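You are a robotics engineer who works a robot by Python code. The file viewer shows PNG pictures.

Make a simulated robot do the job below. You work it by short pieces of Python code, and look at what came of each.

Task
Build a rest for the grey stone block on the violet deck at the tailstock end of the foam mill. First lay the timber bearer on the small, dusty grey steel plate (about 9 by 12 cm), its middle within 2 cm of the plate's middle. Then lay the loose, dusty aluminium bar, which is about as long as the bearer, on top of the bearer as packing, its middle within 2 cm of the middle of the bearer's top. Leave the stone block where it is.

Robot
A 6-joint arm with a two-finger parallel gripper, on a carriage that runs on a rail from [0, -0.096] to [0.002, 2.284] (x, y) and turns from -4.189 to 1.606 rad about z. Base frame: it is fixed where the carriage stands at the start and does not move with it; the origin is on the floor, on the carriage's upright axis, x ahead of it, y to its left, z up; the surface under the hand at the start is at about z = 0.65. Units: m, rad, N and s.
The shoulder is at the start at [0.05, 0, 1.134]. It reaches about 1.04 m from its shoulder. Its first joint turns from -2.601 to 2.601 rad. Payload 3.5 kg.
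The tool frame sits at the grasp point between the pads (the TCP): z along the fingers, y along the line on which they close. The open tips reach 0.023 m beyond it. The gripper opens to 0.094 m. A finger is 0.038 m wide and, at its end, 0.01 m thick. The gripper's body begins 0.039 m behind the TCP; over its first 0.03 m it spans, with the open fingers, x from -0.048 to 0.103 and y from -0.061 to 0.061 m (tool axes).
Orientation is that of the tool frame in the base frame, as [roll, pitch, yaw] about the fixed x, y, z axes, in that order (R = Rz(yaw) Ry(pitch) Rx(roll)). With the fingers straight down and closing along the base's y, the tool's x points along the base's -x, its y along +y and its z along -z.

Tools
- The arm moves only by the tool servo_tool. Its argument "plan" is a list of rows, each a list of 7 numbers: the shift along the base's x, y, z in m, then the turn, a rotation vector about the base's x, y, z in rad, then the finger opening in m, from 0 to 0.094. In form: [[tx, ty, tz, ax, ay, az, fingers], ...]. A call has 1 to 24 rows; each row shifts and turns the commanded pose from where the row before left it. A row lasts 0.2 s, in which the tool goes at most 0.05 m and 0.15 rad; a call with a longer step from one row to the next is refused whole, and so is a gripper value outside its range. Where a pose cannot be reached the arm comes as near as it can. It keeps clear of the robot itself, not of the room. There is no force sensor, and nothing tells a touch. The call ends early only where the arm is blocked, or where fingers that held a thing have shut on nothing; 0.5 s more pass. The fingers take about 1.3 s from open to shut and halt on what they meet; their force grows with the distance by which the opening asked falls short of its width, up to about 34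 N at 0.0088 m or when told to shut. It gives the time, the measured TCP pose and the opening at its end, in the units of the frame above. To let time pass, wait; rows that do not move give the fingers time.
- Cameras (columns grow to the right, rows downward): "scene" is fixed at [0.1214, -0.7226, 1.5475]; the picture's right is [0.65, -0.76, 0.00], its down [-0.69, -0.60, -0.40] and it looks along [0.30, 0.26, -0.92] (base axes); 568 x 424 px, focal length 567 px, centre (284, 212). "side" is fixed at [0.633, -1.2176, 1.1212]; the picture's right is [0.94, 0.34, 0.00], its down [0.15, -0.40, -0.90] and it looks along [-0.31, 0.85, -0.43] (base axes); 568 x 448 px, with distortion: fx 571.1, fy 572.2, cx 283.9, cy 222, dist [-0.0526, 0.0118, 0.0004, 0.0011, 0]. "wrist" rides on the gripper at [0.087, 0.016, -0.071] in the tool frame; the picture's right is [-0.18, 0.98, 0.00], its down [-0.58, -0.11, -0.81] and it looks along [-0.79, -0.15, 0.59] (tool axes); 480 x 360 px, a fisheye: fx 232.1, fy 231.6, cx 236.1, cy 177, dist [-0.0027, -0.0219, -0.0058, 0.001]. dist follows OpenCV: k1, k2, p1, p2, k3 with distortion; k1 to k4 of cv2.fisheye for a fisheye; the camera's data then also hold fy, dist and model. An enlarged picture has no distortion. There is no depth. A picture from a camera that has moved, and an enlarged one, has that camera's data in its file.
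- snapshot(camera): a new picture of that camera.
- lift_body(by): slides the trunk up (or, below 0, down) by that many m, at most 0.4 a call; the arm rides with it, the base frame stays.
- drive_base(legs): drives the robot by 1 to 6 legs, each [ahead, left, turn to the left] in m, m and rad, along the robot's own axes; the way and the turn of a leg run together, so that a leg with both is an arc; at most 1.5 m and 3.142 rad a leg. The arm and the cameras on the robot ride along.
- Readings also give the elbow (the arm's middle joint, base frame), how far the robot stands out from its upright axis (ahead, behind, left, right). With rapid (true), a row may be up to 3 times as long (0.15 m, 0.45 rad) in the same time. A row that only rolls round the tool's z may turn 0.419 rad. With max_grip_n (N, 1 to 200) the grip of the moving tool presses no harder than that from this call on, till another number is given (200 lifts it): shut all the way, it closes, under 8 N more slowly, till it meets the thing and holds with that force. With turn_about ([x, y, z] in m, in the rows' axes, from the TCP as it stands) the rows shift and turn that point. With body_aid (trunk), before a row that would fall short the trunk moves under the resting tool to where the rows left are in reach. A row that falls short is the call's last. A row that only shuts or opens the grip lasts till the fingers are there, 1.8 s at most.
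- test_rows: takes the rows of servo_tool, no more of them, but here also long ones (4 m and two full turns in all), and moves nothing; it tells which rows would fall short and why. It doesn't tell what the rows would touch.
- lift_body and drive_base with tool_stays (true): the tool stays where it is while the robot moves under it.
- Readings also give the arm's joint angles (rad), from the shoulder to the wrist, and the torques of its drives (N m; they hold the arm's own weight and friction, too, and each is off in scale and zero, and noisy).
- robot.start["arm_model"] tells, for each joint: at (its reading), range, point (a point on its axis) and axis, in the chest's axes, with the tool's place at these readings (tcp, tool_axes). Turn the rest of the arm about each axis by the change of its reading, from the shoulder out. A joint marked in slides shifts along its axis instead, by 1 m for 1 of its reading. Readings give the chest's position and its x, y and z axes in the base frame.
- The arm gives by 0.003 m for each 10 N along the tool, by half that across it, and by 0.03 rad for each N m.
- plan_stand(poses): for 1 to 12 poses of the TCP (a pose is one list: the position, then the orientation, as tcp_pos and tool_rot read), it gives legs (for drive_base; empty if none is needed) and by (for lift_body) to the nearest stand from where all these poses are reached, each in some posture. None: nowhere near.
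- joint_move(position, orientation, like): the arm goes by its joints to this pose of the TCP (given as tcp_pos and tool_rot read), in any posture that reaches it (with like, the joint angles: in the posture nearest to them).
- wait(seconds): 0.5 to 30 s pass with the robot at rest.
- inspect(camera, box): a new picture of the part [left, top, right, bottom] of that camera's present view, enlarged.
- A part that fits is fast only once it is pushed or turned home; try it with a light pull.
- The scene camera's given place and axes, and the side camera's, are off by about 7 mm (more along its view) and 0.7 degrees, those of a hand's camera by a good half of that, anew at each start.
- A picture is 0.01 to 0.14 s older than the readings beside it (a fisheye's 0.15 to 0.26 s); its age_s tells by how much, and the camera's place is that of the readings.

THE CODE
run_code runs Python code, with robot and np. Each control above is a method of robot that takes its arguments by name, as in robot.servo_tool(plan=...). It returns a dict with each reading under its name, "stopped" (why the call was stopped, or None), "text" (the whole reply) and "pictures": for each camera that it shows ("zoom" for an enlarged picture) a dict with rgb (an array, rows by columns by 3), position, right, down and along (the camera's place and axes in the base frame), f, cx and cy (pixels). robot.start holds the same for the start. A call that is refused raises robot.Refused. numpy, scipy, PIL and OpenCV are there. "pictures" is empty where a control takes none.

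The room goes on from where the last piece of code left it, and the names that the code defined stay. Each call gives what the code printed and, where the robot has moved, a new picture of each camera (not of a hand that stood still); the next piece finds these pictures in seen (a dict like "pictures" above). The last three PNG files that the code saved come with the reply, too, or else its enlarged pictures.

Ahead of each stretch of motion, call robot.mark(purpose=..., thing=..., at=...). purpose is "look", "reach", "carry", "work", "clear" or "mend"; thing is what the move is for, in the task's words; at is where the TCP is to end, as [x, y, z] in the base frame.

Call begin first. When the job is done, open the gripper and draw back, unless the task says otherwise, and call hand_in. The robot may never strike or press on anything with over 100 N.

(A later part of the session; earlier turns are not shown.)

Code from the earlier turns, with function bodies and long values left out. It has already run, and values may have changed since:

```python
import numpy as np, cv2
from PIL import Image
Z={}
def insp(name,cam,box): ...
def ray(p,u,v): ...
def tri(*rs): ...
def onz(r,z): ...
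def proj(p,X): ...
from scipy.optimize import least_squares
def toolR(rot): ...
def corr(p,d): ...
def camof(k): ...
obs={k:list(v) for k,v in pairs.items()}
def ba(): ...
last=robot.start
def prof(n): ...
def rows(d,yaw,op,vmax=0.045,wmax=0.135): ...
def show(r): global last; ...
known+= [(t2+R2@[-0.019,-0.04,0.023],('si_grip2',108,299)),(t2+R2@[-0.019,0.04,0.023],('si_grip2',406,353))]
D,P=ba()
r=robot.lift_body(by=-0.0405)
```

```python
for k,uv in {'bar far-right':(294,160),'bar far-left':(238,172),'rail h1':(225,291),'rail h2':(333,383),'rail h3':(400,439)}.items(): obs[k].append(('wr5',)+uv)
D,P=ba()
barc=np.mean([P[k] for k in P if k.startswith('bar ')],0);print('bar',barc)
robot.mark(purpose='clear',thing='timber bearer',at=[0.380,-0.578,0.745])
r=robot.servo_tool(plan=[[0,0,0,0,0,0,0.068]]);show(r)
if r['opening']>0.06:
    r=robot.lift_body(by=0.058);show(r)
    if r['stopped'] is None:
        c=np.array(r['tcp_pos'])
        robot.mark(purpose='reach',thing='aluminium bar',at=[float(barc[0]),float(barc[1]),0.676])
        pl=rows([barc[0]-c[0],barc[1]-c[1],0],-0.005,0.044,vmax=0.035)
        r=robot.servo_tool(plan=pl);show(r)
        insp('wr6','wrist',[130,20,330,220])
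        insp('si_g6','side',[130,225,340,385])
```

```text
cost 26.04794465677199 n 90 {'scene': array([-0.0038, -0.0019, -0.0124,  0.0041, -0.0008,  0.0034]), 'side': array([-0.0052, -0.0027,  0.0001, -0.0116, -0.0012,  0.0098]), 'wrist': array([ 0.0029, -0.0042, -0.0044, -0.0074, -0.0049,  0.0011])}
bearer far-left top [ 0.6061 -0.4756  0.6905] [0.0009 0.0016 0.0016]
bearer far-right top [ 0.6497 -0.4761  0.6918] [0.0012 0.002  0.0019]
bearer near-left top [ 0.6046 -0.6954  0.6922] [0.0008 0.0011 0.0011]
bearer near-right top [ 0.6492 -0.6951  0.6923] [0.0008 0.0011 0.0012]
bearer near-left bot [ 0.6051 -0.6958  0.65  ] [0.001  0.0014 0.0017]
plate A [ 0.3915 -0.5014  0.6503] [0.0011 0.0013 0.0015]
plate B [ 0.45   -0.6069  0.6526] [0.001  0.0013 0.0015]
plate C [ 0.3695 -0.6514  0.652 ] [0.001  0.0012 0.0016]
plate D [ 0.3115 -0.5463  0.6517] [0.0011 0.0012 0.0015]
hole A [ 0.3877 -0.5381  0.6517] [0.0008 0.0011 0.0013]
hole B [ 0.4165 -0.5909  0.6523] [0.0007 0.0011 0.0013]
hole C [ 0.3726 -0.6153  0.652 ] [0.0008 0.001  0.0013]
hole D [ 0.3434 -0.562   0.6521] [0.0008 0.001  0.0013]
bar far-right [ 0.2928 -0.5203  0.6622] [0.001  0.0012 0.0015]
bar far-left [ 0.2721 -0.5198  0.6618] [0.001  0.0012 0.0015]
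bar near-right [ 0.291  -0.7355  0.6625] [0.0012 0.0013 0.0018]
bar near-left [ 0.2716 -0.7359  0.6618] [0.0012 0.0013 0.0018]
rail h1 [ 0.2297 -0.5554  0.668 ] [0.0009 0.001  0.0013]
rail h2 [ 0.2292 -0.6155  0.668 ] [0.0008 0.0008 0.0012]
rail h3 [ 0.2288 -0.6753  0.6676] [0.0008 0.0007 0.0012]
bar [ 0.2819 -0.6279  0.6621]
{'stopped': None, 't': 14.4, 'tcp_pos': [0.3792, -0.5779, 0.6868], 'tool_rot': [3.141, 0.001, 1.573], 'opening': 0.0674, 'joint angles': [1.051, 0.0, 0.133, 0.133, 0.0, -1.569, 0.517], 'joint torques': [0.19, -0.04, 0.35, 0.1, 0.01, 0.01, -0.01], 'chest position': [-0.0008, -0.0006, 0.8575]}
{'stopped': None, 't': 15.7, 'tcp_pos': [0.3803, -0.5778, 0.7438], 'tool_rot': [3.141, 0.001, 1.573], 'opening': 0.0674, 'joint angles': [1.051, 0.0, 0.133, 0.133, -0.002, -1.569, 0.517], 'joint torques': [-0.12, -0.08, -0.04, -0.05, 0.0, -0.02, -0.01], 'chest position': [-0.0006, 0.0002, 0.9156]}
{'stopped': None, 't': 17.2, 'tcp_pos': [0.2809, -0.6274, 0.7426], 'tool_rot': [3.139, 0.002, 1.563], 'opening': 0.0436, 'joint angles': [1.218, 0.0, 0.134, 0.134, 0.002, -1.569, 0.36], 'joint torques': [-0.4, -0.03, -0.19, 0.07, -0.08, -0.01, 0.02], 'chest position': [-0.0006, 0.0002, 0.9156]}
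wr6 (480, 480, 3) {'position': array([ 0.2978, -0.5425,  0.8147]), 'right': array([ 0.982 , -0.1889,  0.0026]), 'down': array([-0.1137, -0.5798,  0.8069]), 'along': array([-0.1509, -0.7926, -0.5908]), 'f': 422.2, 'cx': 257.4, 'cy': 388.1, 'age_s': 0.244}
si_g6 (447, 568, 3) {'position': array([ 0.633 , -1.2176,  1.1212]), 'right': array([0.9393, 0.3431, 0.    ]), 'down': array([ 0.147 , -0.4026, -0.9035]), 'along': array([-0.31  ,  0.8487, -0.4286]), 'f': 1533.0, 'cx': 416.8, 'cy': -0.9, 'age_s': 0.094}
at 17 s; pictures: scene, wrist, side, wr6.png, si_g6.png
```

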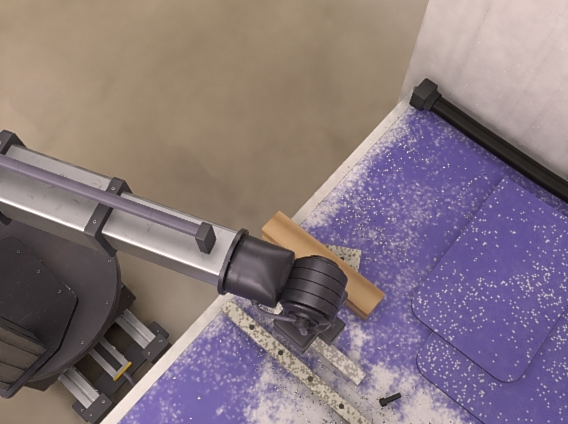

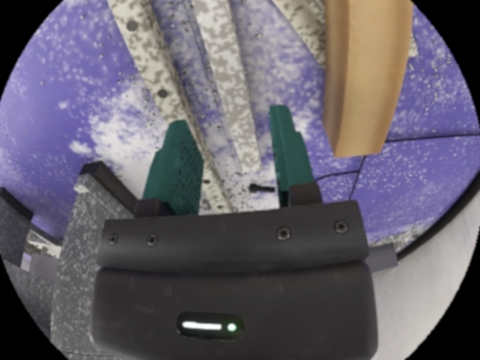

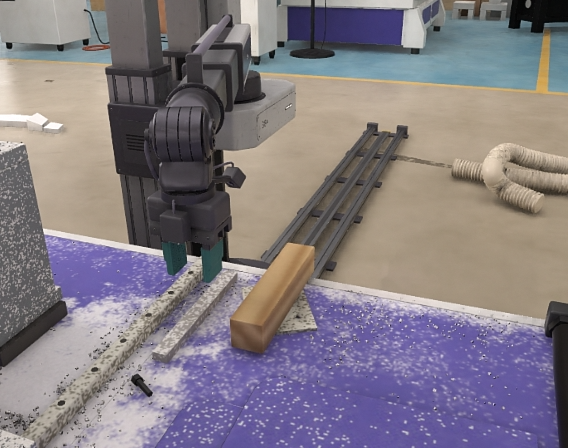

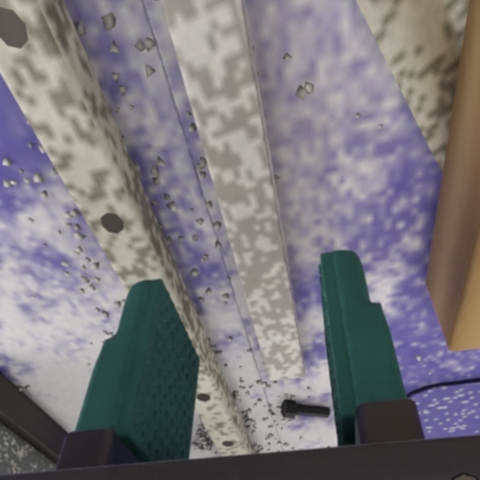

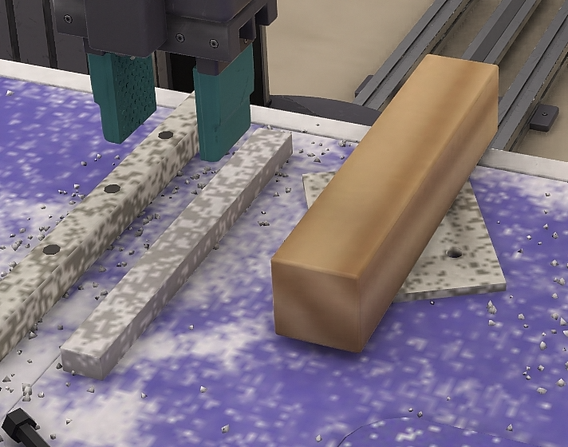

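```python
for k,uv in {'bar near-right':(301,375),'bar near-left':(270,379),'rail h2':(9,28),'rail h3':(112,223)}.items(): obs[k].append(('wr6',)+uv)
t6=np.array(last['tcp_pos']);R6=toolR(last['tool_rot'])
known+=[(t6+R6@[-0.019,-0.022,0.023],('si_g6',120,143)),(t6+R6@[-0.019,0.022,0.023],('si_g6',199,158))]
def ba2():
    names=list(obs)
    grp={'wr2':0,'si_grip':0,'wr3':1,'wr4':1,'si_grip2':1,'wr5':2,'wr6':3,'si_g6':3}
    x0=np.concatenate([np.zeros(18+24)]+[P[n] for n in names])
    idx={'scene':0,'side':6,'wrist':12}
    sig=np.array([.005,.005,.009,.009,.009,.009]*2+[.003,.003,.004,.005,.005,.005]+[.001,.001,.001,.001,.001,.001]*4)
    def res(x):
        C={k:corr(Z[k],x[idx[camof(k)]:idx[camof(k)]+6]) for k in Z}
        for k,g in grp.items():
            if k.startswith('wr'):
                C[k]=corr(C[k],np.r_[0,0,0,x[21+6*g:24+6*g]]);C[k]['position']=C[k]['position']+x[18+6*g:21+6*g]
        out=[x[:42]/sig]
        for i,n in enumerate(names):
            for o in obs[n]:
                out.append((proj(C[o[0]],x[42+3*i:45+3*i])[0]-o[1:])/(1.0 if 'hole' in n or 'rail h' in n else 2.0))
        for X,o in known:
            g=grp[o[0]];out.append((proj(C[o[0]],X+x[18+6*g:21+6*g])[0]-o[1:])/3)
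        return np.concatenate(out)
    s=least_squares(res,x0,loss='soft_l1',f_scale=2,x_scale=0.005)
    D={c:s.x[i:i+6] for c,i in idx.items()}
    Pn={n:s.x[42+3*i:45+3*i] for i,n in enumerate(names)}
    sd=np.sqrt(np.diag(np.linalg.inv(s.jac.T@s.jac)))
    print('cost',s.cost,'n',len(s.fun)-len(s.x),D,s.x[18:42].reshape(4,6))
    for i,n in enumerate(names): print(n,Pn[n],sd[42+3*i:45+3*i])
    return D,Pn
D,P=ba2()
Cw=corr(Z['wr6'],D['wrist'])
for uv in [(168,20),(243,20),(222,200),(272,200)]: print('bar edge',onz(ray(Cw,*uv),0.664))
insp('si_barend','side',[135,320,205,380])
insp('sc_b2','scene',[245,200,405,330])
insp('sc_barend','scene',[310,340,390,410])
```

```text
cost 358.11035204687585 n 102 {'scene': array([ 0.0018, -0.0018, -0.0067,  0.0022, -0.0036,  0.0067]), 'side': array([-0.0146, -0.001 ,  0.0033, -0.0089,  0.0075,  0.0076]), 'wrist': array([ 0.0026,  0.0012,  0.0007, -0.0028, -0.0093,  0.001 ])} [[-0.0012 -0.     -0.0003 -0.     -0.0002  0.0003]
 [-0.0023  0.0009 -0.0007  0.0002 -0.0006  0.0001]
 [ 0.0011  0.0016 -0.0006  0.0002  0.0001  0.0001]
 [ 0.0042 -0.0512  0.0021 -0.0004  0.0005 -0.0004]]
bearer far-left top [ 0.6031 -0.4812  0.6945] [0.0016 0.0019 0.0019]
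bearer far-right top [ 0.6467 -0.4809  0.6951] [0.0018 0.0023 0.0022]
bearer near-left top [ 0.6006 -0.6976  0.6943] [0.0015 0.0015 0.0015]
bearer near-right top [ 0.6446 -0.6975  0.6943] [0.0017 0.0016 0.0016]
bearer near-left bot [ 0.6015 -0.6983  0.6527] [0.0016 0.0018 0.002 ]
plate A [ 0.3908 -0.5053  0.6538] [0.0014 0.0016 0.0018]
plate B [ 0.4483 -0.6098  0.6557] [0.0014 0.0016 0.0017]
plate C [ 0.3685 -0.6538  0.655 ] [0.0014 0.0015 0.0017]
plate D [ 0.3116 -0.5495  0.6551] [0.0013 0.0015 0.0017]
hole A [ 0.387  -0.5416  0.6551] [0.0012 0.0014 0.0015]
hole B [ 0.4152 -0.5939  0.6554] [0.0012 0.0014 0.0015]
hole C [ 0.3718 -0.6179  0.6551] [0.0011 0.0013 0.0015]
hole D [ 0.3431 -0.5651  0.6554] [0.0012 0.0013 0.0015]
bar far-right [ 0.2937 -0.5241  0.6652] [0.0013 0.0015 0.0016]
bar far-left [ 0.2732 -0.5236  0.6647] [0.0013 0.0015 0.0016]
bar near-right [ 0.296  -0.7471  0.6764] [0.0015 0.0024 0.0027]
bar near-left [ 0.2798 -0.7509  0.6791] [0.0015 0.0022 0.0027]
rail h1 [ 0.2312 -0.5585  0.6707] [0.0012 0.0013 0.0014]
rail h2 [ 0.2304 -0.6171  0.6703] [0.0012 0.0012 0.0014]
rail h3 [ 0.2299 -0.6771  0.6699] [0.0011 0.0012 0.0013]
bar edge [ 0.2687 -0.5732  0.664 ]
bar edge [ 0.2891 -0.5773  0.664 ]
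bar edge [ 0.2695 -0.6269  0.664 ]
bar edge [ 0.288  -0.6306  0.664 ]
si_barend (447, 568, 3) {'position': array([ 0.633 , -1.2176,  1.1212]), 'right': array([0.9393, 0.3431, 0.    ]), 'down': array([ 0.147 , -0.4026, -0.9035]), 'along': array([-0.31  ,  0.8487, -0.4286]), 'f': 4192.0, 'cx': 1125.5, 'cy': -719.7, 'age_s': 0.094}
sc_b2 (424, 568, 3) {'position': array([ 0.1214, -0.7226,  1.5475]), 'right': array([ 0.653 , -0.7574,  0.    ]), 'down': array([-0.6943, -0.5986, -0.3995]), 'along': array([ 0.3025,  0.2609, -0.9167]), 'f': 1848.7, 'cx': 150.3, 'cy': 39.1, 'age_s': 0.1}
sc_barend (424, 568, 3) {'position': array([ 0.1214, -0.7226,  1.5475]), 'right': array([ 0.653 , -0.7574,  0.    ]), 'down': array([-0.6943, -0.5986, -0.3995]), 'along': array([ 0.3025,  0.2609, -0.9167]), 'f': 3433.4, 'cx': -115.8, 'cy': -775.3, 'age_s': 0.1}
at 17 s; pictures: si_barend.png, sc_b2.png, sc_barend.png
```

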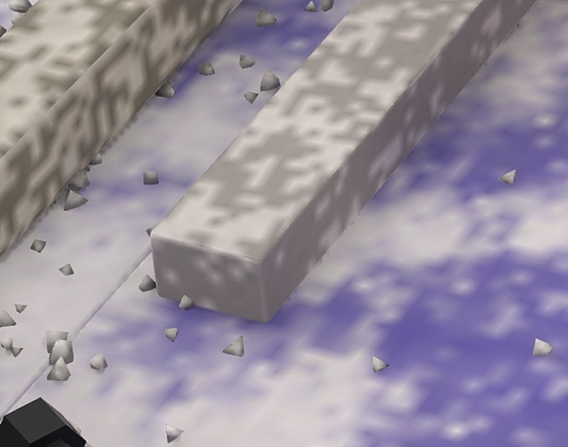

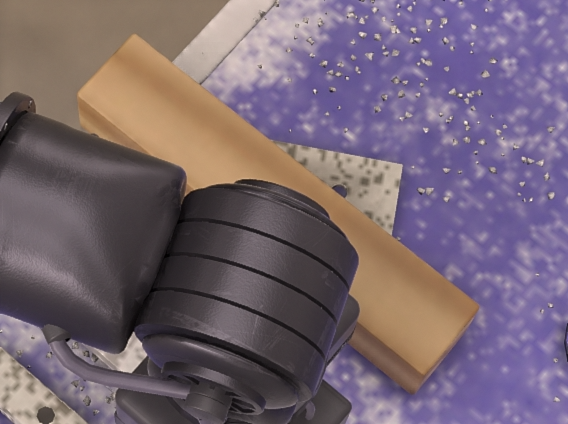

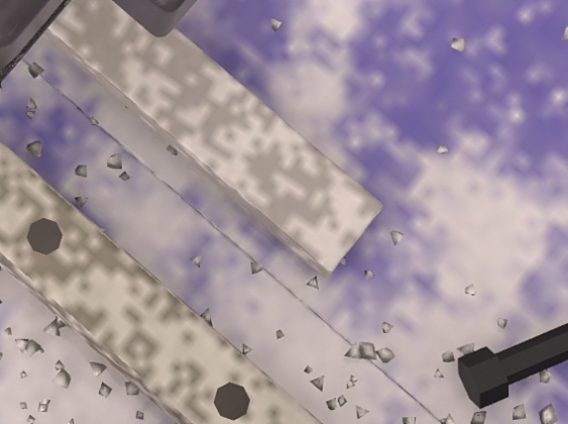

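```python
obs['rail h2'].pop();obs['rail h3'].pop()
obs['rail h1'].append(('wr6',9,28));obs['rail h2'].append(('wr6',112,223))
obs['rail h4']=[('wr6',204,397),('sc_plate',354,415),('sc_barend',232,401)];P['rail h4']=np.array([0.23,-0.737,0.67])
obs['rail h3'].append(('sc_barend',44,236))
obs['bar near-right']+=[('sc_barend',383,207),('si_barend',260,262)]
obs['bar near-left']+=[('sc_barend',331,272),('si_barend',151,237)]
D,P=ba2()
Cw=corr(Z['wr6'],D['wrist'])
for uv in [(168,20),(243,20),(222,200),(272,200)]: print('bar edge',onz(ray(Cw,*uv),0.664))
Cs=corr(Z['si_barend'],D['side'])
for h in(.012,.013,.014,.015): print(h,proj(Cs,P['bar near-right']-[0,0,h]),proj(Cs,P['bar near-left']-[0,0,h]))
C1=corr(Z['sc_b2'],D['scene']);C2=corr(Z['si_g6'],D['side'])
B=[]
for a,b in [((79,94),(428,54)),((134,34),(498,66)),((479,307),(359,277)),((426,376),(272,259))]:
    x,e=tri(ray(C1,*a),ray(C2,*b));B.append(x);print(x,e)
B=np.array(B);print('bearer',B.mean(0))
print('plate',np.mean([P[k] for k in P if k.startswith('plate') or k.startswith('hole')],0))
print('bar',np.mean([P[k] for k in P if k.startswith('bar ')],0))
```

```text
cost 29.863294428337674 n 115 {'scene': array([-0.0024, -0.0007, -0.0101,  0.0051, -0.0038, -0.0008]), 'side': array([-0.0038, -0.0012,  0.0025, -0.0092, -0.0037,  0.0078]), 'wrist': array([ 0.0017, -0.0052, -0.0067, -0.0085, -0.0003, -0.0015])} [[-0.0002 -0.0004  0.0006 -0.0004  0.0004 -0.0001]
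 [-0.001   0.     -0.0006  0.     -0.0008 -0.0002]
 [ 0.0009 -0.001   0.0001 -0.0001  0.0003 -0.0001]
 [ 0.0005  0.0016 -0.0003  0.0002  0.0001  0.0004]]
bearer far-left top [ 0.6044 -0.4733  0.6905] [0.0014 0.0016 0.0017]
bearer far-right top [ 0.6482 -0.4739  0.6917] [0.0015 0.002  0.002 ]
bearer near-left top [ 0.6038 -0.6933  0.6922] [0.0012 0.0013 0.0013]
bearer near-right top [ 0.6484 -0.6928  0.6921] [0.0013 0.0014 0.0013]
bearer near-left bot [ 0.6044 -0.6934  0.6496] [0.0013 0.0016 0.0018]
plate A [ 0.3905 -0.5002  0.6509] [0.0012 0.0014 0.0015]
plate B [ 0.4493 -0.6054  0.6531] [0.0012 0.0014 0.0015]
plate C [ 0.3692 -0.6504  0.6525] [0.0012 0.0013 0.0015]
plate D [ 0.3108 -0.5455  0.6522] [0.0012 0.0013 0.0015]
hole A [ 0.3869 -0.5369  0.6522] [0.001  0.0012 0.0013]
hole B [ 0.4158 -0.5896  0.6527] [0.001  0.0012 0.0013]
hole C [ 0.3722 -0.6142  0.6524] [0.0009 0.0011 0.0012]
hole D [ 0.3427 -0.561   0.6526] [0.0009 0.0012 0.0013]
bar far-right [ 0.2925 -0.5197  0.662 ] [0.0011 0.0013 0.0014]
bar far-left [ 0.2718 -0.5193  0.6616] [0.0011 0.0013 0.0014]
bar near-right [ 0.2916 -0.7348  0.6613] [0.0009 0.001  0.0011]
bar near-left [ 0.2707 -0.735   0.6611] [0.0009 0.001  0.0011]
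rail h1 [ 0.2292 -0.5554  0.6682] [0.001  0.0011 0.0012]
rail h2 [ 0.2292 -0.6154  0.668 ] [0.0009 0.001  0.0011]
rail h3 [ 0.2291 -0.6753  0.6679] [0.0009 0.001  0.0011]
rail h4 [ 0.2293 -0.7353  0.6679] [0.0009 0.001  0.0013]
bar edge [ 0.2704 -0.5645  0.664 ]
bar edge [ 0.2907 -0.5684  0.664 ]
bar edge [ 0.2716 -0.6183  0.664 ]
bar edge [ 0.2901 -0.6218  0.664 ]
0.012 [[265.5567 317.5747]] [[159.2471 292.5829]]
0.013 [[266.1307 322.1955]] [[159.88   297.1771]]
0.014 [[266.7039 326.8106]] [[160.5121 301.7658]]
0.015 [[267.2764 331.4202]] [[161.1434 306.349 ]]
[ 0.3568 -0.4646  0.6968] [np.float64(0.00027835271814587463), np.float64(0.0002783527181459588)]
[ 0.3999 -0.4636  0.696 ] [np.float64(0.0001405766960630191), np.float64(0.00014057669606303168)]
[ 0.4003 -0.6821  0.6968] [np.float64(0.0008129137620761709), np.float64(0.0008129137620759779)]
[ 0.3569 -0.6834  0.6975] [np.float64(0.000701983091967116), np.float64(0.0007019830919671239)]
bearer [ 0.3785 -0.5734  0.6968]
plate [ 0.3797 -0.5754  0.6523]
bar [ 0.2816 -0.6272  0.6615]
at 17 s; pictures: none, as the robot has not moved
```

```python
robot.mark(purpose='reach',thing='aluminium bar',at=[0.281,-0.627,0.675])
r=robot.lift_body(by=-0.069);show(r)
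if r['stopped'] is None:
    r=robot.servo_tool(plan=[[0,0,0,0,0,0,0.0]],max_grip_n=30);show(r)
insp('si_g7','side',[135,255,265,370])
```

```text
{'stopped': None, 't': 18.3, 'tcp_pos': [0.282, -0.628, 0.6732], 'tool_rot': [3.14, 0.002, 1.563], 'opening': 0.0436, 'joint angles': [1.218, 0.0, 0.134, 0.134, 0.002, -1.569, 0.36], 'joint torques': [0.3, 0.01, 0.02, 0.11, 0.03, -0.02, -0.02], 'chest position': [0.0002, 0.0006, 0.8448]}
{'stopped': None, 't': 19.7, 'tcp_pos': [0.2813, -0.6261, 0.6741], 'tool_rot': [3.14, 0.002, 1.563], 'opening': 0.0216, 'joint angles': [1.218, 0.0, 0.134, 0.134, 0.0, -1.569, 0.36], 'joint torques': [0.1, -0.05, 0.17, 0.05, 0.03, -0.15, -0.03], 'chest position': [-0.0008, 0.0, 0.8468]}
si_g7 (447, 568, 3) {'position': array([ 0.633 , -1.2176,  1.1212]), 'right': array([0.9393, 0.3431, 0.    ]), 'down': array([ 0.147 , -0.4026, -0.9035]), 'along': array([-0.31  ,  0.8487, -0.4286]), 'f': 2202.8, 'cx': 609.7, 'cy': -127.1, 'age_s': 0.088}
at 20 s; pictures: scene, wrist, side, si_g7.png
```

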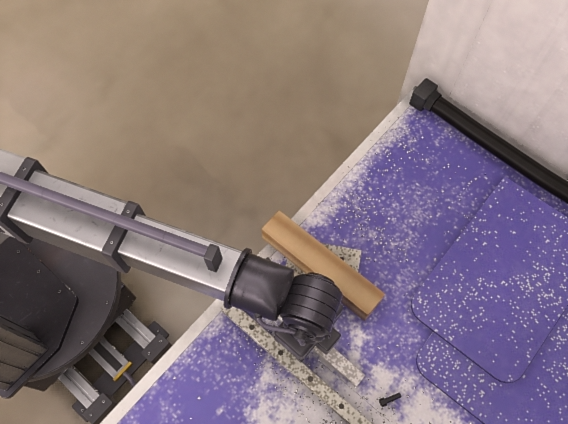

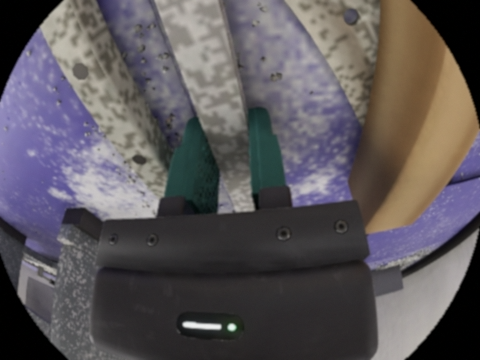

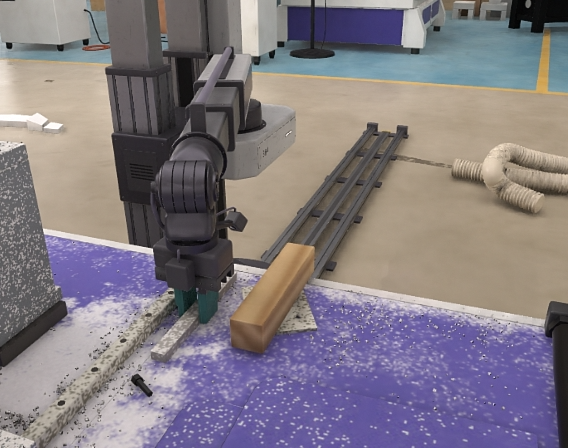

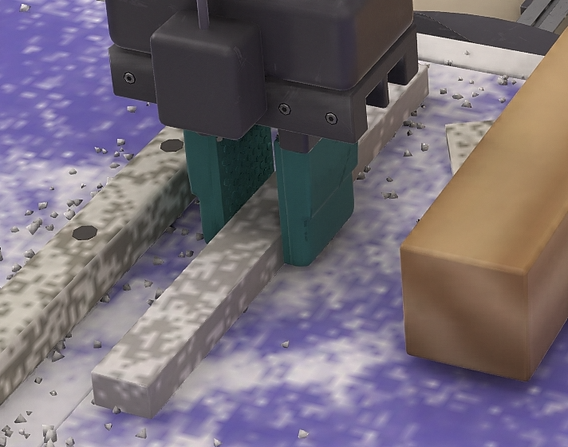

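```python
robot.mark(purpose='carry',thing='aluminium bar',at=[0.3785,-0.574,0.723])
r=robot.lift_body(by=0.075);show(r)
if r['stopped'] is None and r['opening']>0.017:
    pl=rows([0.3788-0.2814,-0.574+0.6272,0],0.007,0.0,vmax=0.03)
    tr=robot.test_rows(plan=pl)['text'];print(len(pl),tr)
    if tr.startswith('every'):
        r=robot.servo_tool(plan=pl);show(r)
        insp('si_g8','side',[195,215,355,365])
        insp('sc_g8','scene',[245,200,405,330])
        insp('wr8','wrist',[130,20,330,220])
```

```text
{'stopped': 'the held thing left the tool; the commanded pose is now the measured one', 't': 21.6, 'tcp_pos': [0.2823, -0.627, 0.7491], 'tool_rot': [3.14, 0.002, 1.563], 'opening': 0.0043, 'joint angles': [1.218, 0.0, 0.134, 0.134, 0.002, -1.569, 0.36], 'joint torques': [0.25, -0.04, -0.04, 0.0, 0.01, -0.03, -0.01], 'chest position': [0.0008, -0.0002, 0.9215]}
at 22 s; pictures: scene, wrist, side
```

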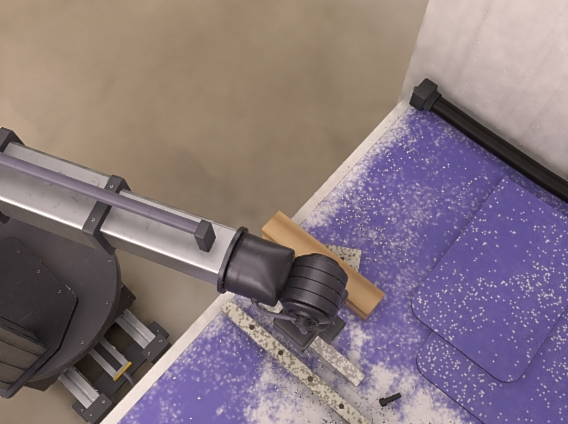

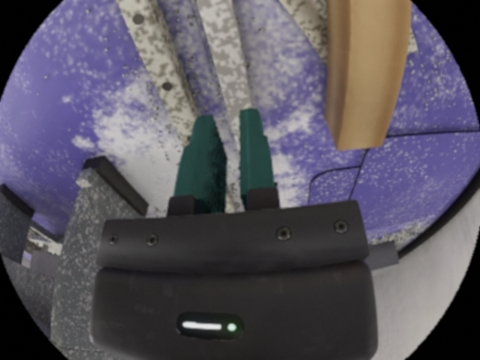

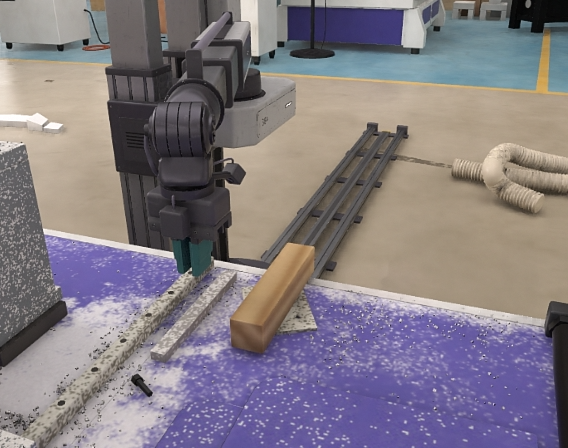

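```python
print(last['text'])
insp('si_g9','side',[135,255,265,370])
insp('si_f9','side',[160,225,230,285])
insp('wr9','wrist',[160,90,300,230])
a=Z['si_g7']['rgb'];b=Z['si_g9']['rgb']
Image.fromarray(np.hstack([a,b])).save('cmp.png')
Image.fromarray(a[110:330,150:400]).resize((1000,880),Image.BICUBIC).save('big.png')
C=corr(Z['si_g7'],D['side'])
t7=np.array([0.2816,-0.627,0.674]);R7=toolR([3.14,0.002,1.563])
for y in(-.0108,.0108,.0208): print(y,t7+R7@[-0.019,y,0.023],proj(C,t7+R7@[-0.019,y,0.023]))
for z in (0.6615,0.6485): print(z,proj(C,[0.292,-0.646,z]),proj(C,[0.2916,-0.7348,z]))
```

```text
t: 21.6
tcp_pos: [0.2823, -0.627, 0.7491]
tool_rot: [3.14, 0.002, 1.563]
opening: 0.0043
joint angles: [1.218, 0.0, 0.134, 0.134, 0.002, -1.569, 0.36]
joint torques: [0.25, -0.04, -0.04, 0.0, 0.01, -0.03, -0.01]
elbow: [0.2449, -0.5345, 0.9226]
trunk travel left (down, up): [-0.446, 0.524]
robot x, y, heading: [0.0011, 0.0011, 0.002]
stands out: [0.33, 0.218, 2.494, 0.676]
chest position: [0.0008, -0.0002, 0.9215]
chest axes: [[1.0, 0.0, 0.0], [0.0, 1.0, 0.0], [0.0, 0.0, 1.0]]
stopped: the held thing left the tool; the commanded pose is now the measured one
si_g9 (447, 568, 3) {'position': array([ 0.633 , -1.2176,  1.1212]), 'right': array([0.9393, 0.3431, 0.    ]), 'down': array([ 0.147 , -0.4026, -0.9035]), 'along': array([-0.31  ,  0.8487, -0.4286]), 'f': 2202.8, 'cx': 609.7, 'cy': -127.1, 'age_s': 0.076}
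si_f9 (447, 568, 3) {'position': array([ 0.633 , -1.2176,  1.1212]), 'right': array([0.9393, 0.3431, 0.    ]), 'down': array([ 0.147 , -0.4026, -0.9035]), 'along': array([-0.31  ,  0.8487, -0.4286]), 'f': 4244.1, 'cx': 946.6, 'cy': -22.4, 'age_s': 0.076}
wr9 (480, 480, 3) {'position': array([ 0.2974, -0.5419,  0.8209]), 'right': array([ 0.982 , -0.1889,  0.0031]), 'down': array([-0.1141, -0.5798,  0.8067]), 'along': array([-0.1507, -0.7925, -0.5909]), 'f': 730.9, 'cx': 262.2, 'cy': 301.6, 'age_s': 0.227}
-0.0108 [ 0.2707 -0.646   0.651 ] [[233.3912 249.0883]]
0.0108 [ 0.2923 -0.6461  0.6511] [[286.4223 261.0475]]
0.0208 [ 0.3023 -0.6462  0.6511] [[311.2882 266.6551]]
0.6615 [[283.7444 236.6387]] [[154.1319 388.1149]]
0.6485 [[286.393  266.5273]] [[158.0819 419.9189]]
at 22 s; pictures: wr9.png, cmp.png, big.png
```

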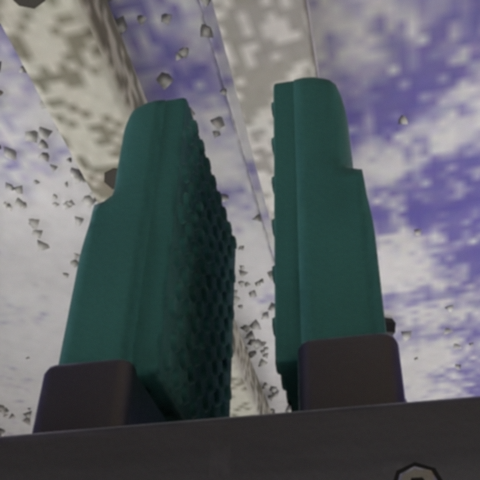

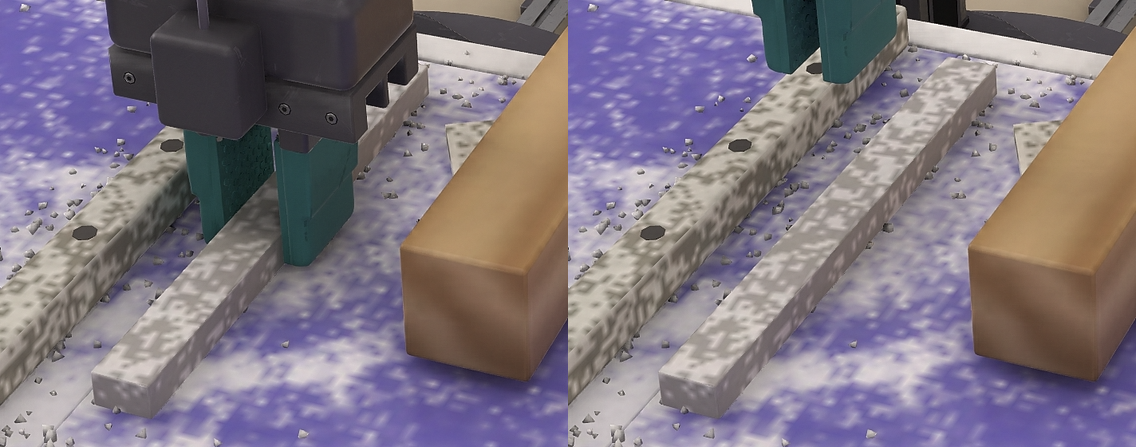

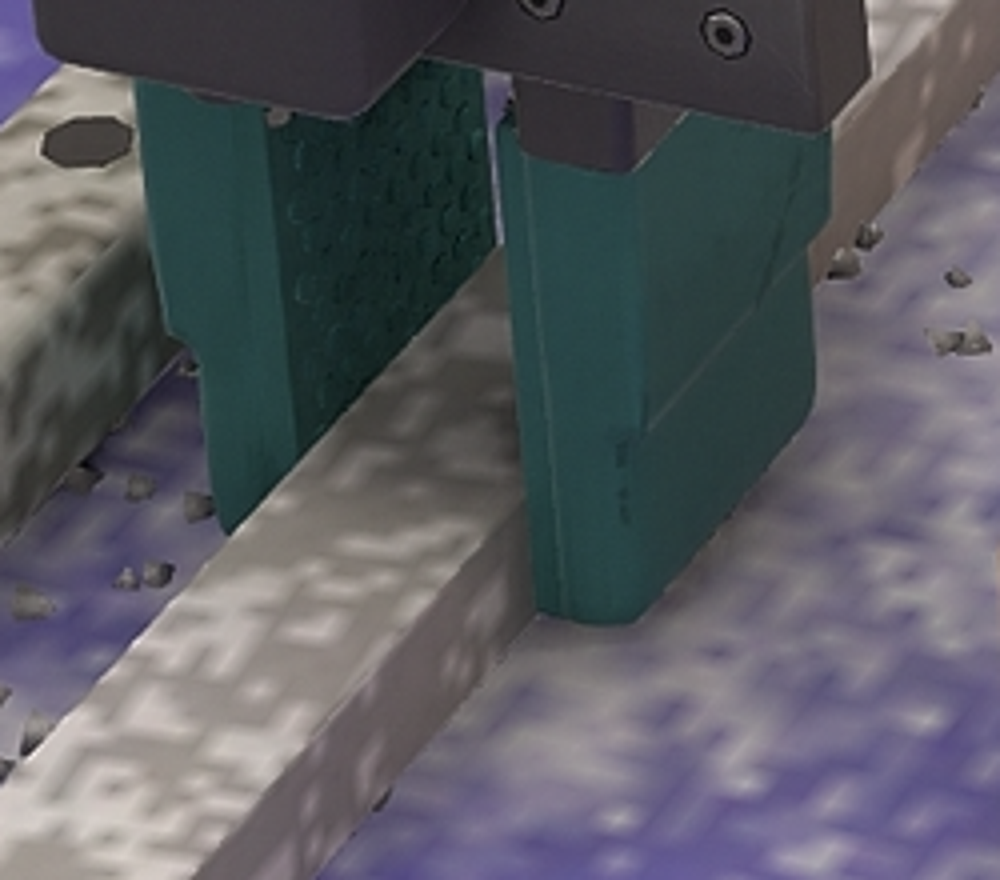

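```python
r=robot.snapshot(camera='wrist');print(r['text'])
insp('wr10','wrist',[160,90,300,230])
insp('si_f10','side',[160,225,230,285])
insp('si_barend2','side',[135,320,205,380])
insp('sc_barend2','scene',[310,340,390,410])
Image.fromarray(np.hstack([Z['wr9']['rgb'],Z['wr10']['rgb']])).save('c1.png')
Image.fromarray(np.hstack([Z['si_f9']['rgb'],Z['si_f10']['rgb']])).save('c2.png')
Image.fromarray(np.vstack([np.hstack([Z['si_barend']['rgb'],Z['si_barend2']['rgb']]),np.hstack([Z['sc_barend']['rgb'],Z['sc_barend2']['rgb']])])).save('c3.png')
```

```text
taken
wr10 (480, 480, 3) {'position': array([ 0.2974, -0.5419,  0.8209]), 'right': array([ 0.982 , -0.1889,  0.0031]), 'down': array([-0.1141, -0.5798,  0.8067]), 'along': array([-0.1507, -0.7925, -0.5909]), 'f': 730.9, 'cx': 262.2, 'cy': 301.6, 'age_s': 0.227}
si_f10 (447, 568, 3) {'position': array([ 0.633 , -1.2176,  1.1212]), 'right': array([0.9393, 0.3431, 0.    ]), 'down': array([ 0.147 , -0.4026, -0.9035]), 'along': array([-0.31  ,  0.8487, -0.4286]), 'f': 4244.1, 'cx': 946.6, 'cy': -22.4, 'age_s': 0.076}
si_barend2 (447, 568, 3) {'position': array([ 0.633 , -1.2176,  1.1212]), 'right': array([0.9393, 0.3431, 0.    ]), 'down': array([ 0.147 , -0.4026, -0.9035]), 'along': array([-0.31  ,  0.8487, -0.4286]), 'f': 4192.0, 'cx': 1125.5, 'cy': -719.7, 'age_s': 0.076}
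sc_barend2 (424, 568, 3) {'position': array([ 0.1214, -0.7226,  1.5475]), 'right': array([ 0.653 , -0.7574,  0.    ]), 'down': array([-0.6943, -0.5986, -0.3995]), 'along': array([ 0.3025,  0.2609, -0.9167]), 'f': 3433.4, 'cx': -115.8, 'cy': -775.3, 'age_s': 0.083}
at 22 s; pictures: c1.png, c2.png, c3.png
```

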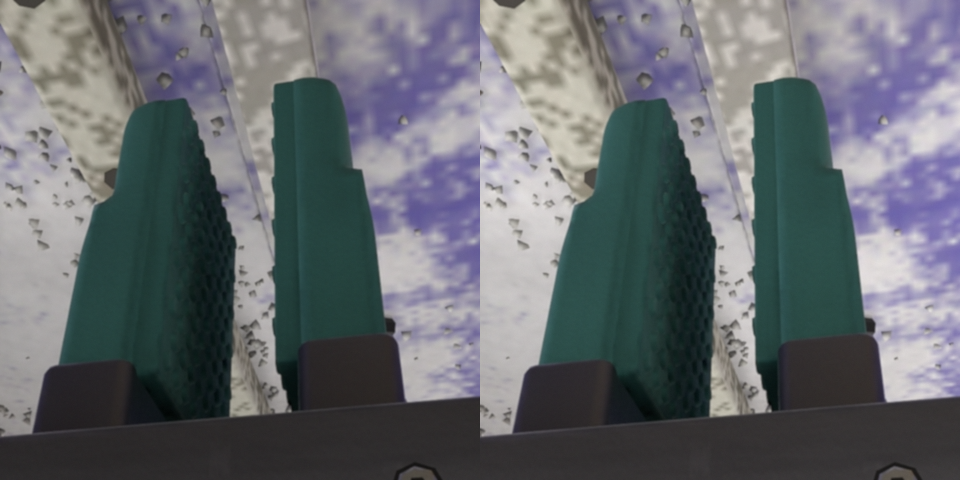

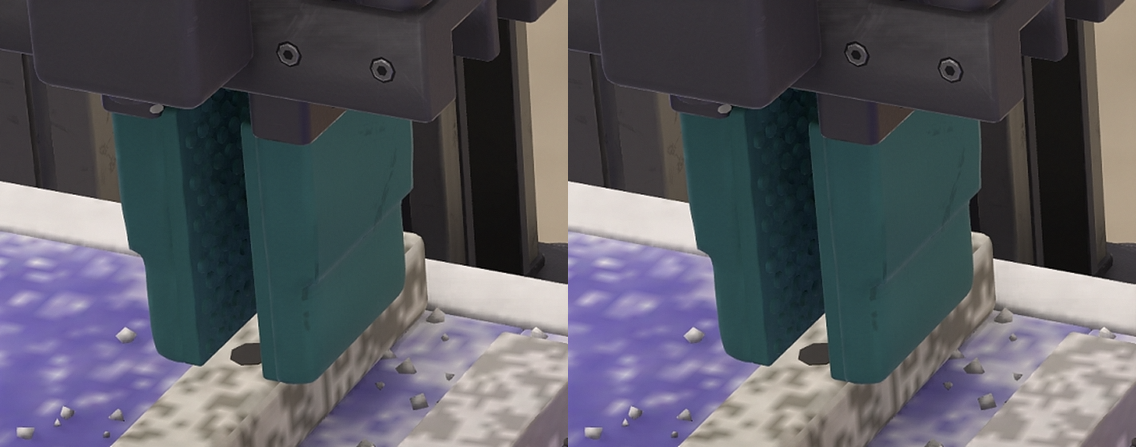

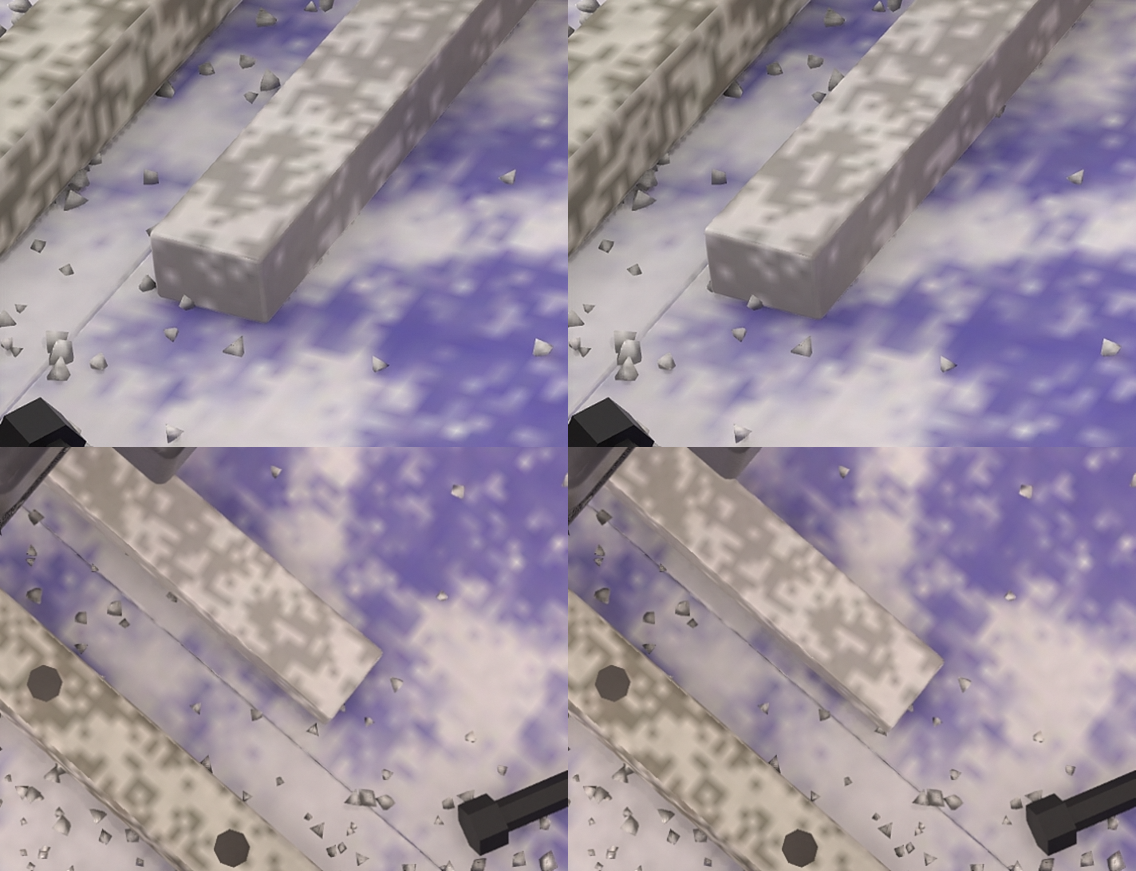

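```python
def shift(a,b,box,m=14):
    x0,y0,x1,y1=box;s=6
    A=cv2.resize(cv2.cvtColor(a,cv2.COLOR_RGB2GRAY),None,fx=s,fy=s,interpolation=cv2.INTER_CUBIC)
    Bm=cv2.resize(cv2.cvtColor(b,cv2.COLOR_RGB2GRAY),None,fx=s,fy=s,interpolation=cv2.INTER_CUBIC)
    T=A[y0*s:y1*s,x0*s:x1*s];I=Bm[(y0-m)*s:(y1+m)*s,(x0-m)*s:(x1+m)*s]
    R=cv2.matchTemplate(I,T,cv2.TM_CCOEFF_NORMED);_,v,_,l=cv2.minMaxLoc(R)
    return np.array(l)/s-m,round(v,2)
a=Z['si_g7']['rgb'];b=Z['si_g9']['rgb']
for n,box in {'near':(115,350,160,400),'mid':(185,280,225,315),'far':(408,75,425,100),'deck':(250,330,330,400)}.items(): print(n,shift(a,b,box))
C=corr(Z['si_g9'],D['side'])
for uv in [(91,372),(147,385),(429,64),(385,57)]: print(onz(ray(C,*uv),0.6615))
Cw=corr(seen['wrist'],D['wrist'])
for uv in [(197,5),(230,5),(218,90),(246,90)]: print('w',onz(ray(Cw,*uv),0.6615))
# screws on the gripper, as a check of the heights reached
for k,uv in [('si_g6',(214,44)),('si_g7',(331,119)),('si_f9',(382,69))]:
    o,d=ray(corr(Z[k],D['side']),*uv);print(k,o+d*(-0.648-o[1])/d[1])
insp('wr11','wrist',[120,0,340,130])
```

```text
near (array([-0.8333,  0.    ]), 1.0)
mid (array([-0.8333,  0.    ]), 0.99)
far (array([-9.,  8.]), 0.44)
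deck (array([ 0.    , -0.1667]), 1.0)
[ 0.2679 -0.7346  0.6615]
[ 0.2886 -0.7342  0.6615]
[ 0.2916 -0.5193  0.6615]
[ 0.2723 -0.5201  0.6615]
w [ 0.2704 -0.5593  0.6615]
w [ 0.2911 -0.5645  0.6615]
w [ 0.2675 -0.6315  0.6615]
w [ 0.2894 -0.6359  0.6615]
si_g6 [ 0.3161 -0.648   0.7872]
si_g7 [ 0.3157 -0.648   0.717 ]
si_f9 [ 0.3159 -0.648   0.7934]
wr11 (480, 480, 3) {'position': array([ 0.2974, -0.5419,  0.8209]), 'right': array([ 0.982 , -0.1889,  0.0031]), 'down': array([-0.1141, -0.5798,  0.8067]), 'along': array([-0.1507, -0.7925, -0.5909]), 'f': 347.4, 'cx': 257.1, 'cy': 472.1, 'age_s': 0.227}
at 22 s; pictures: wr11.png
```

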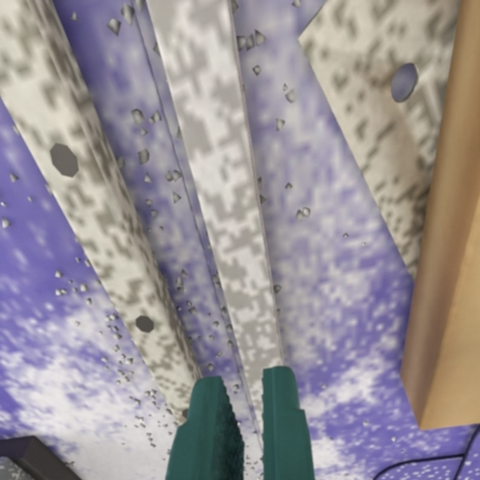

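```python
robot.mark(purpose='mend',thing='aluminium bar',at=[0.281,-0.627,0.675])
r=robot.servo_tool(plan=[[0,0,0,0,0,0,0.042]],max_grip_n=200);show(r)
if r['opening']>0.038 and abs(r['tcp_pos'][0]-0.281)<0.004:
    r=robot.lift_body(by=-0.0745);show(r)
    if r['stopped'] is None:
        insp('si_g11','side',[165,275,235,335])
        r=robot.servo_tool(plan=[[0,0,0,0,0,0,0.0]]*3);show(r)
        insp('si_g12','side',[165,275,235,335])
        insp('wr12','wrist',[160,80,300,220])
```

```text
{'stopped': None, 't': 22.8, 'tcp_pos': [0.2822, -0.627, 0.7492], 'tool_rot': [3.14, 0.002, 1.563], 'opening': 0.0417, 'joint angles': [1.218, 0.0, 0.134, 0.134, 0.002, -1.569, 0.36], 'joint torques': [0.12, -0.08, 0.09, 0.0, 0.0, -0.03, -0.02], 'chest position': [0.0008, -0.0002, 0.9216]}
{'stopped': None, 't': 24.3, 'tcp_pos': [0.2826, -0.6276, 0.6747], 'tool_rot': [3.14, 0.002, 1.563], 'opening': 0.0417, 'joint angles': [1.218, 0.0, 0.134, 0.134, 0.002, -1.569, 0.36], 'joint torques': [0.04, -0.05, 0.15, -0.01, 0.01, -0.03, -0.01], 'chest position': [-0.0001, -0.0004, 0.8465]}
si_g11 (447, 568, 3) {'position': array([ 0.633 , -1.2176,  1.1212]), 'right': array([0.9393, 0.3431, 0.    ]), 'down': array([ 0.147 , -0.4026, -0.9035]), 'along': array([-0.31  ,  0.8487, -0.4286]), 'f': 4226.7, 'cx': 907.3, 'cy': -392.0, 'age_s': 0.08}
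{'stopped': None, 't': 25.4, 'tcp_pos': [0.2827, -0.6276, 0.6747], 'tool_rot': [3.14, 0.002, 1.563], 'opening': 0.0213, 'joint angles': [1.218, 0.0, 0.134, 0.134, 0.002, -1.569, 0.36], 'joint torques': [0.04, -0.05, -0.11, -0.51, -0.06, -0.01, 0.01], 'chest position': [-0.0001, -0.0004, 0.8465]}
si_g12 (447, 568, 3) {'position': array([ 0.633 , -1.2176,  1.1212]), 'right': array([0.9393, 0.3431, 0.    ]), 'down': array([ 0.147 , -0.4026, -0.9035]), 'along': array([-0.31  ,  0.8487, -0.4286]), 'f': 4226.7, 'cx': 907.3, 'cy': -392.0, 'age_s': 0.096}
wr12 (480, 480, 3) {'position': array([ 0.2959, -0.5414,  0.7461]), 'right': array([ 0.9818, -0.19  ,  0.0025]), 'down': array([-0.1143, -0.5803,  0.8064]), 'along': array([-0.1517, -0.7919, -0.5915]), 'f': 720.7, 'cx': 262.3, 'cy': 337.1, 'age_s': 0.246}
at 25 s; pictures: scene, wrist, side, si_g11.png, si_g12.png, wr12.png
```

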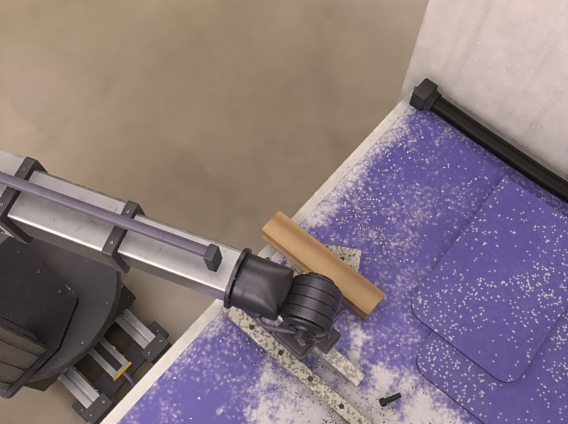

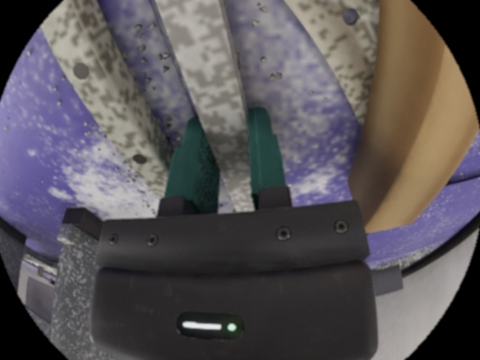

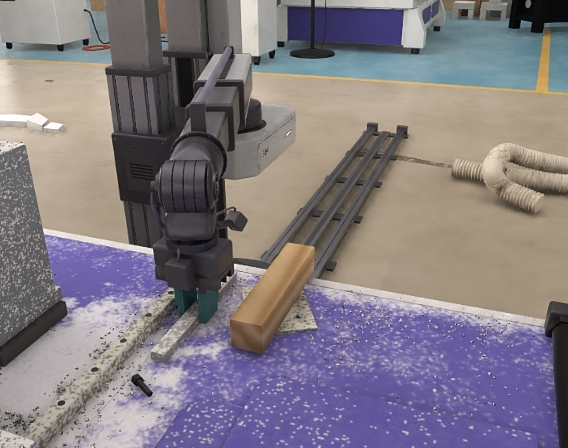

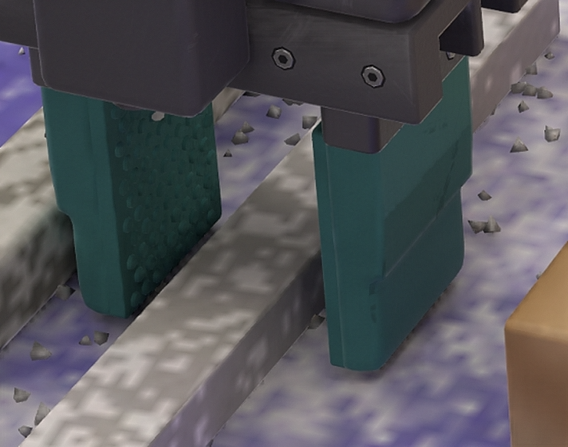

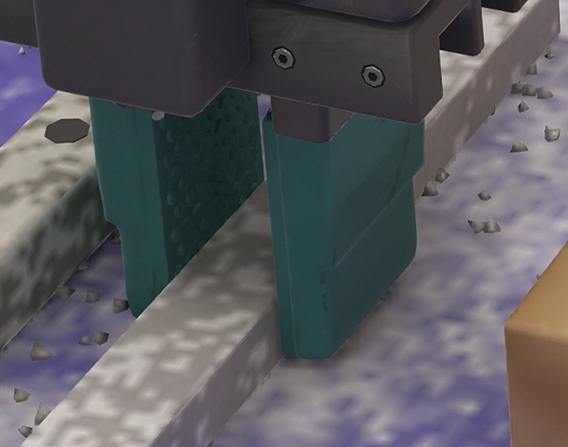

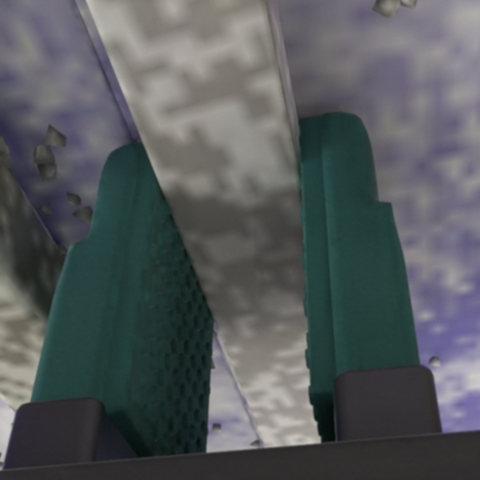

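```python
robot.mark(purpose='mend',thing='aluminium bar',at=[0.282,-0.627,0.690])
r=robot.lift_body(by=0.015);show(r)
insp('si_g13','side',[135,255,265,370])
insp('wr13','wrist',[160,80,300,220])
print(shift(Z['wr12']['rgb'],Z['wr13']['rgb'],(170,40,260,160)))
```

```text
{'stopped': None, 't': 26.2, 'tcp_pos': [0.2818, -0.6288, 0.6895], 'tool_rot': [3.14, 0.002, 1.563], 'opening': 0.0213, 'joint angles': [1.218, 0.0, 0.134, 0.134, 0.0, -1.569, 0.36], 'joint torques': [0.04, -0.02, 0.01, -0.04, -0.01, -0.02, -0.01], 'chest position': [0.0009, 0.0007, 0.8625]}
si_g13 (447, 568, 3) {'position': array([ 0.633 , -1.2176,  1.1212]), 'right': array([0.9393, 0.3431, 0.    ]), 'down': array([ 0.147 , -0.4026, -0.9035]), 'along': array([-0.31  ,  0.8487, -0.4286]), 'f': 2202.8, 'cx': 609.7, 'cy': -127.1, 'age_s': 0.092}
wr13 (480, 480, 3) {'position': array([ 0.2976, -0.5403,  0.762 ]), 'right': array([ 0.9815, -0.1915,  0.0019]), 'down': array([-0.1147, -0.5799,  0.8065]), 'along': array([-0.1534, -0.7919, -0.5911]), 'f': 720.7, 'cx': 262.3, 'cy': 337.1, 'age_s': 0.242}
(array([-0.1667, -0.1667]), 0.99)
at 26 s; pictures: scene, wrist, side, si_g13.png, wr13.png
```

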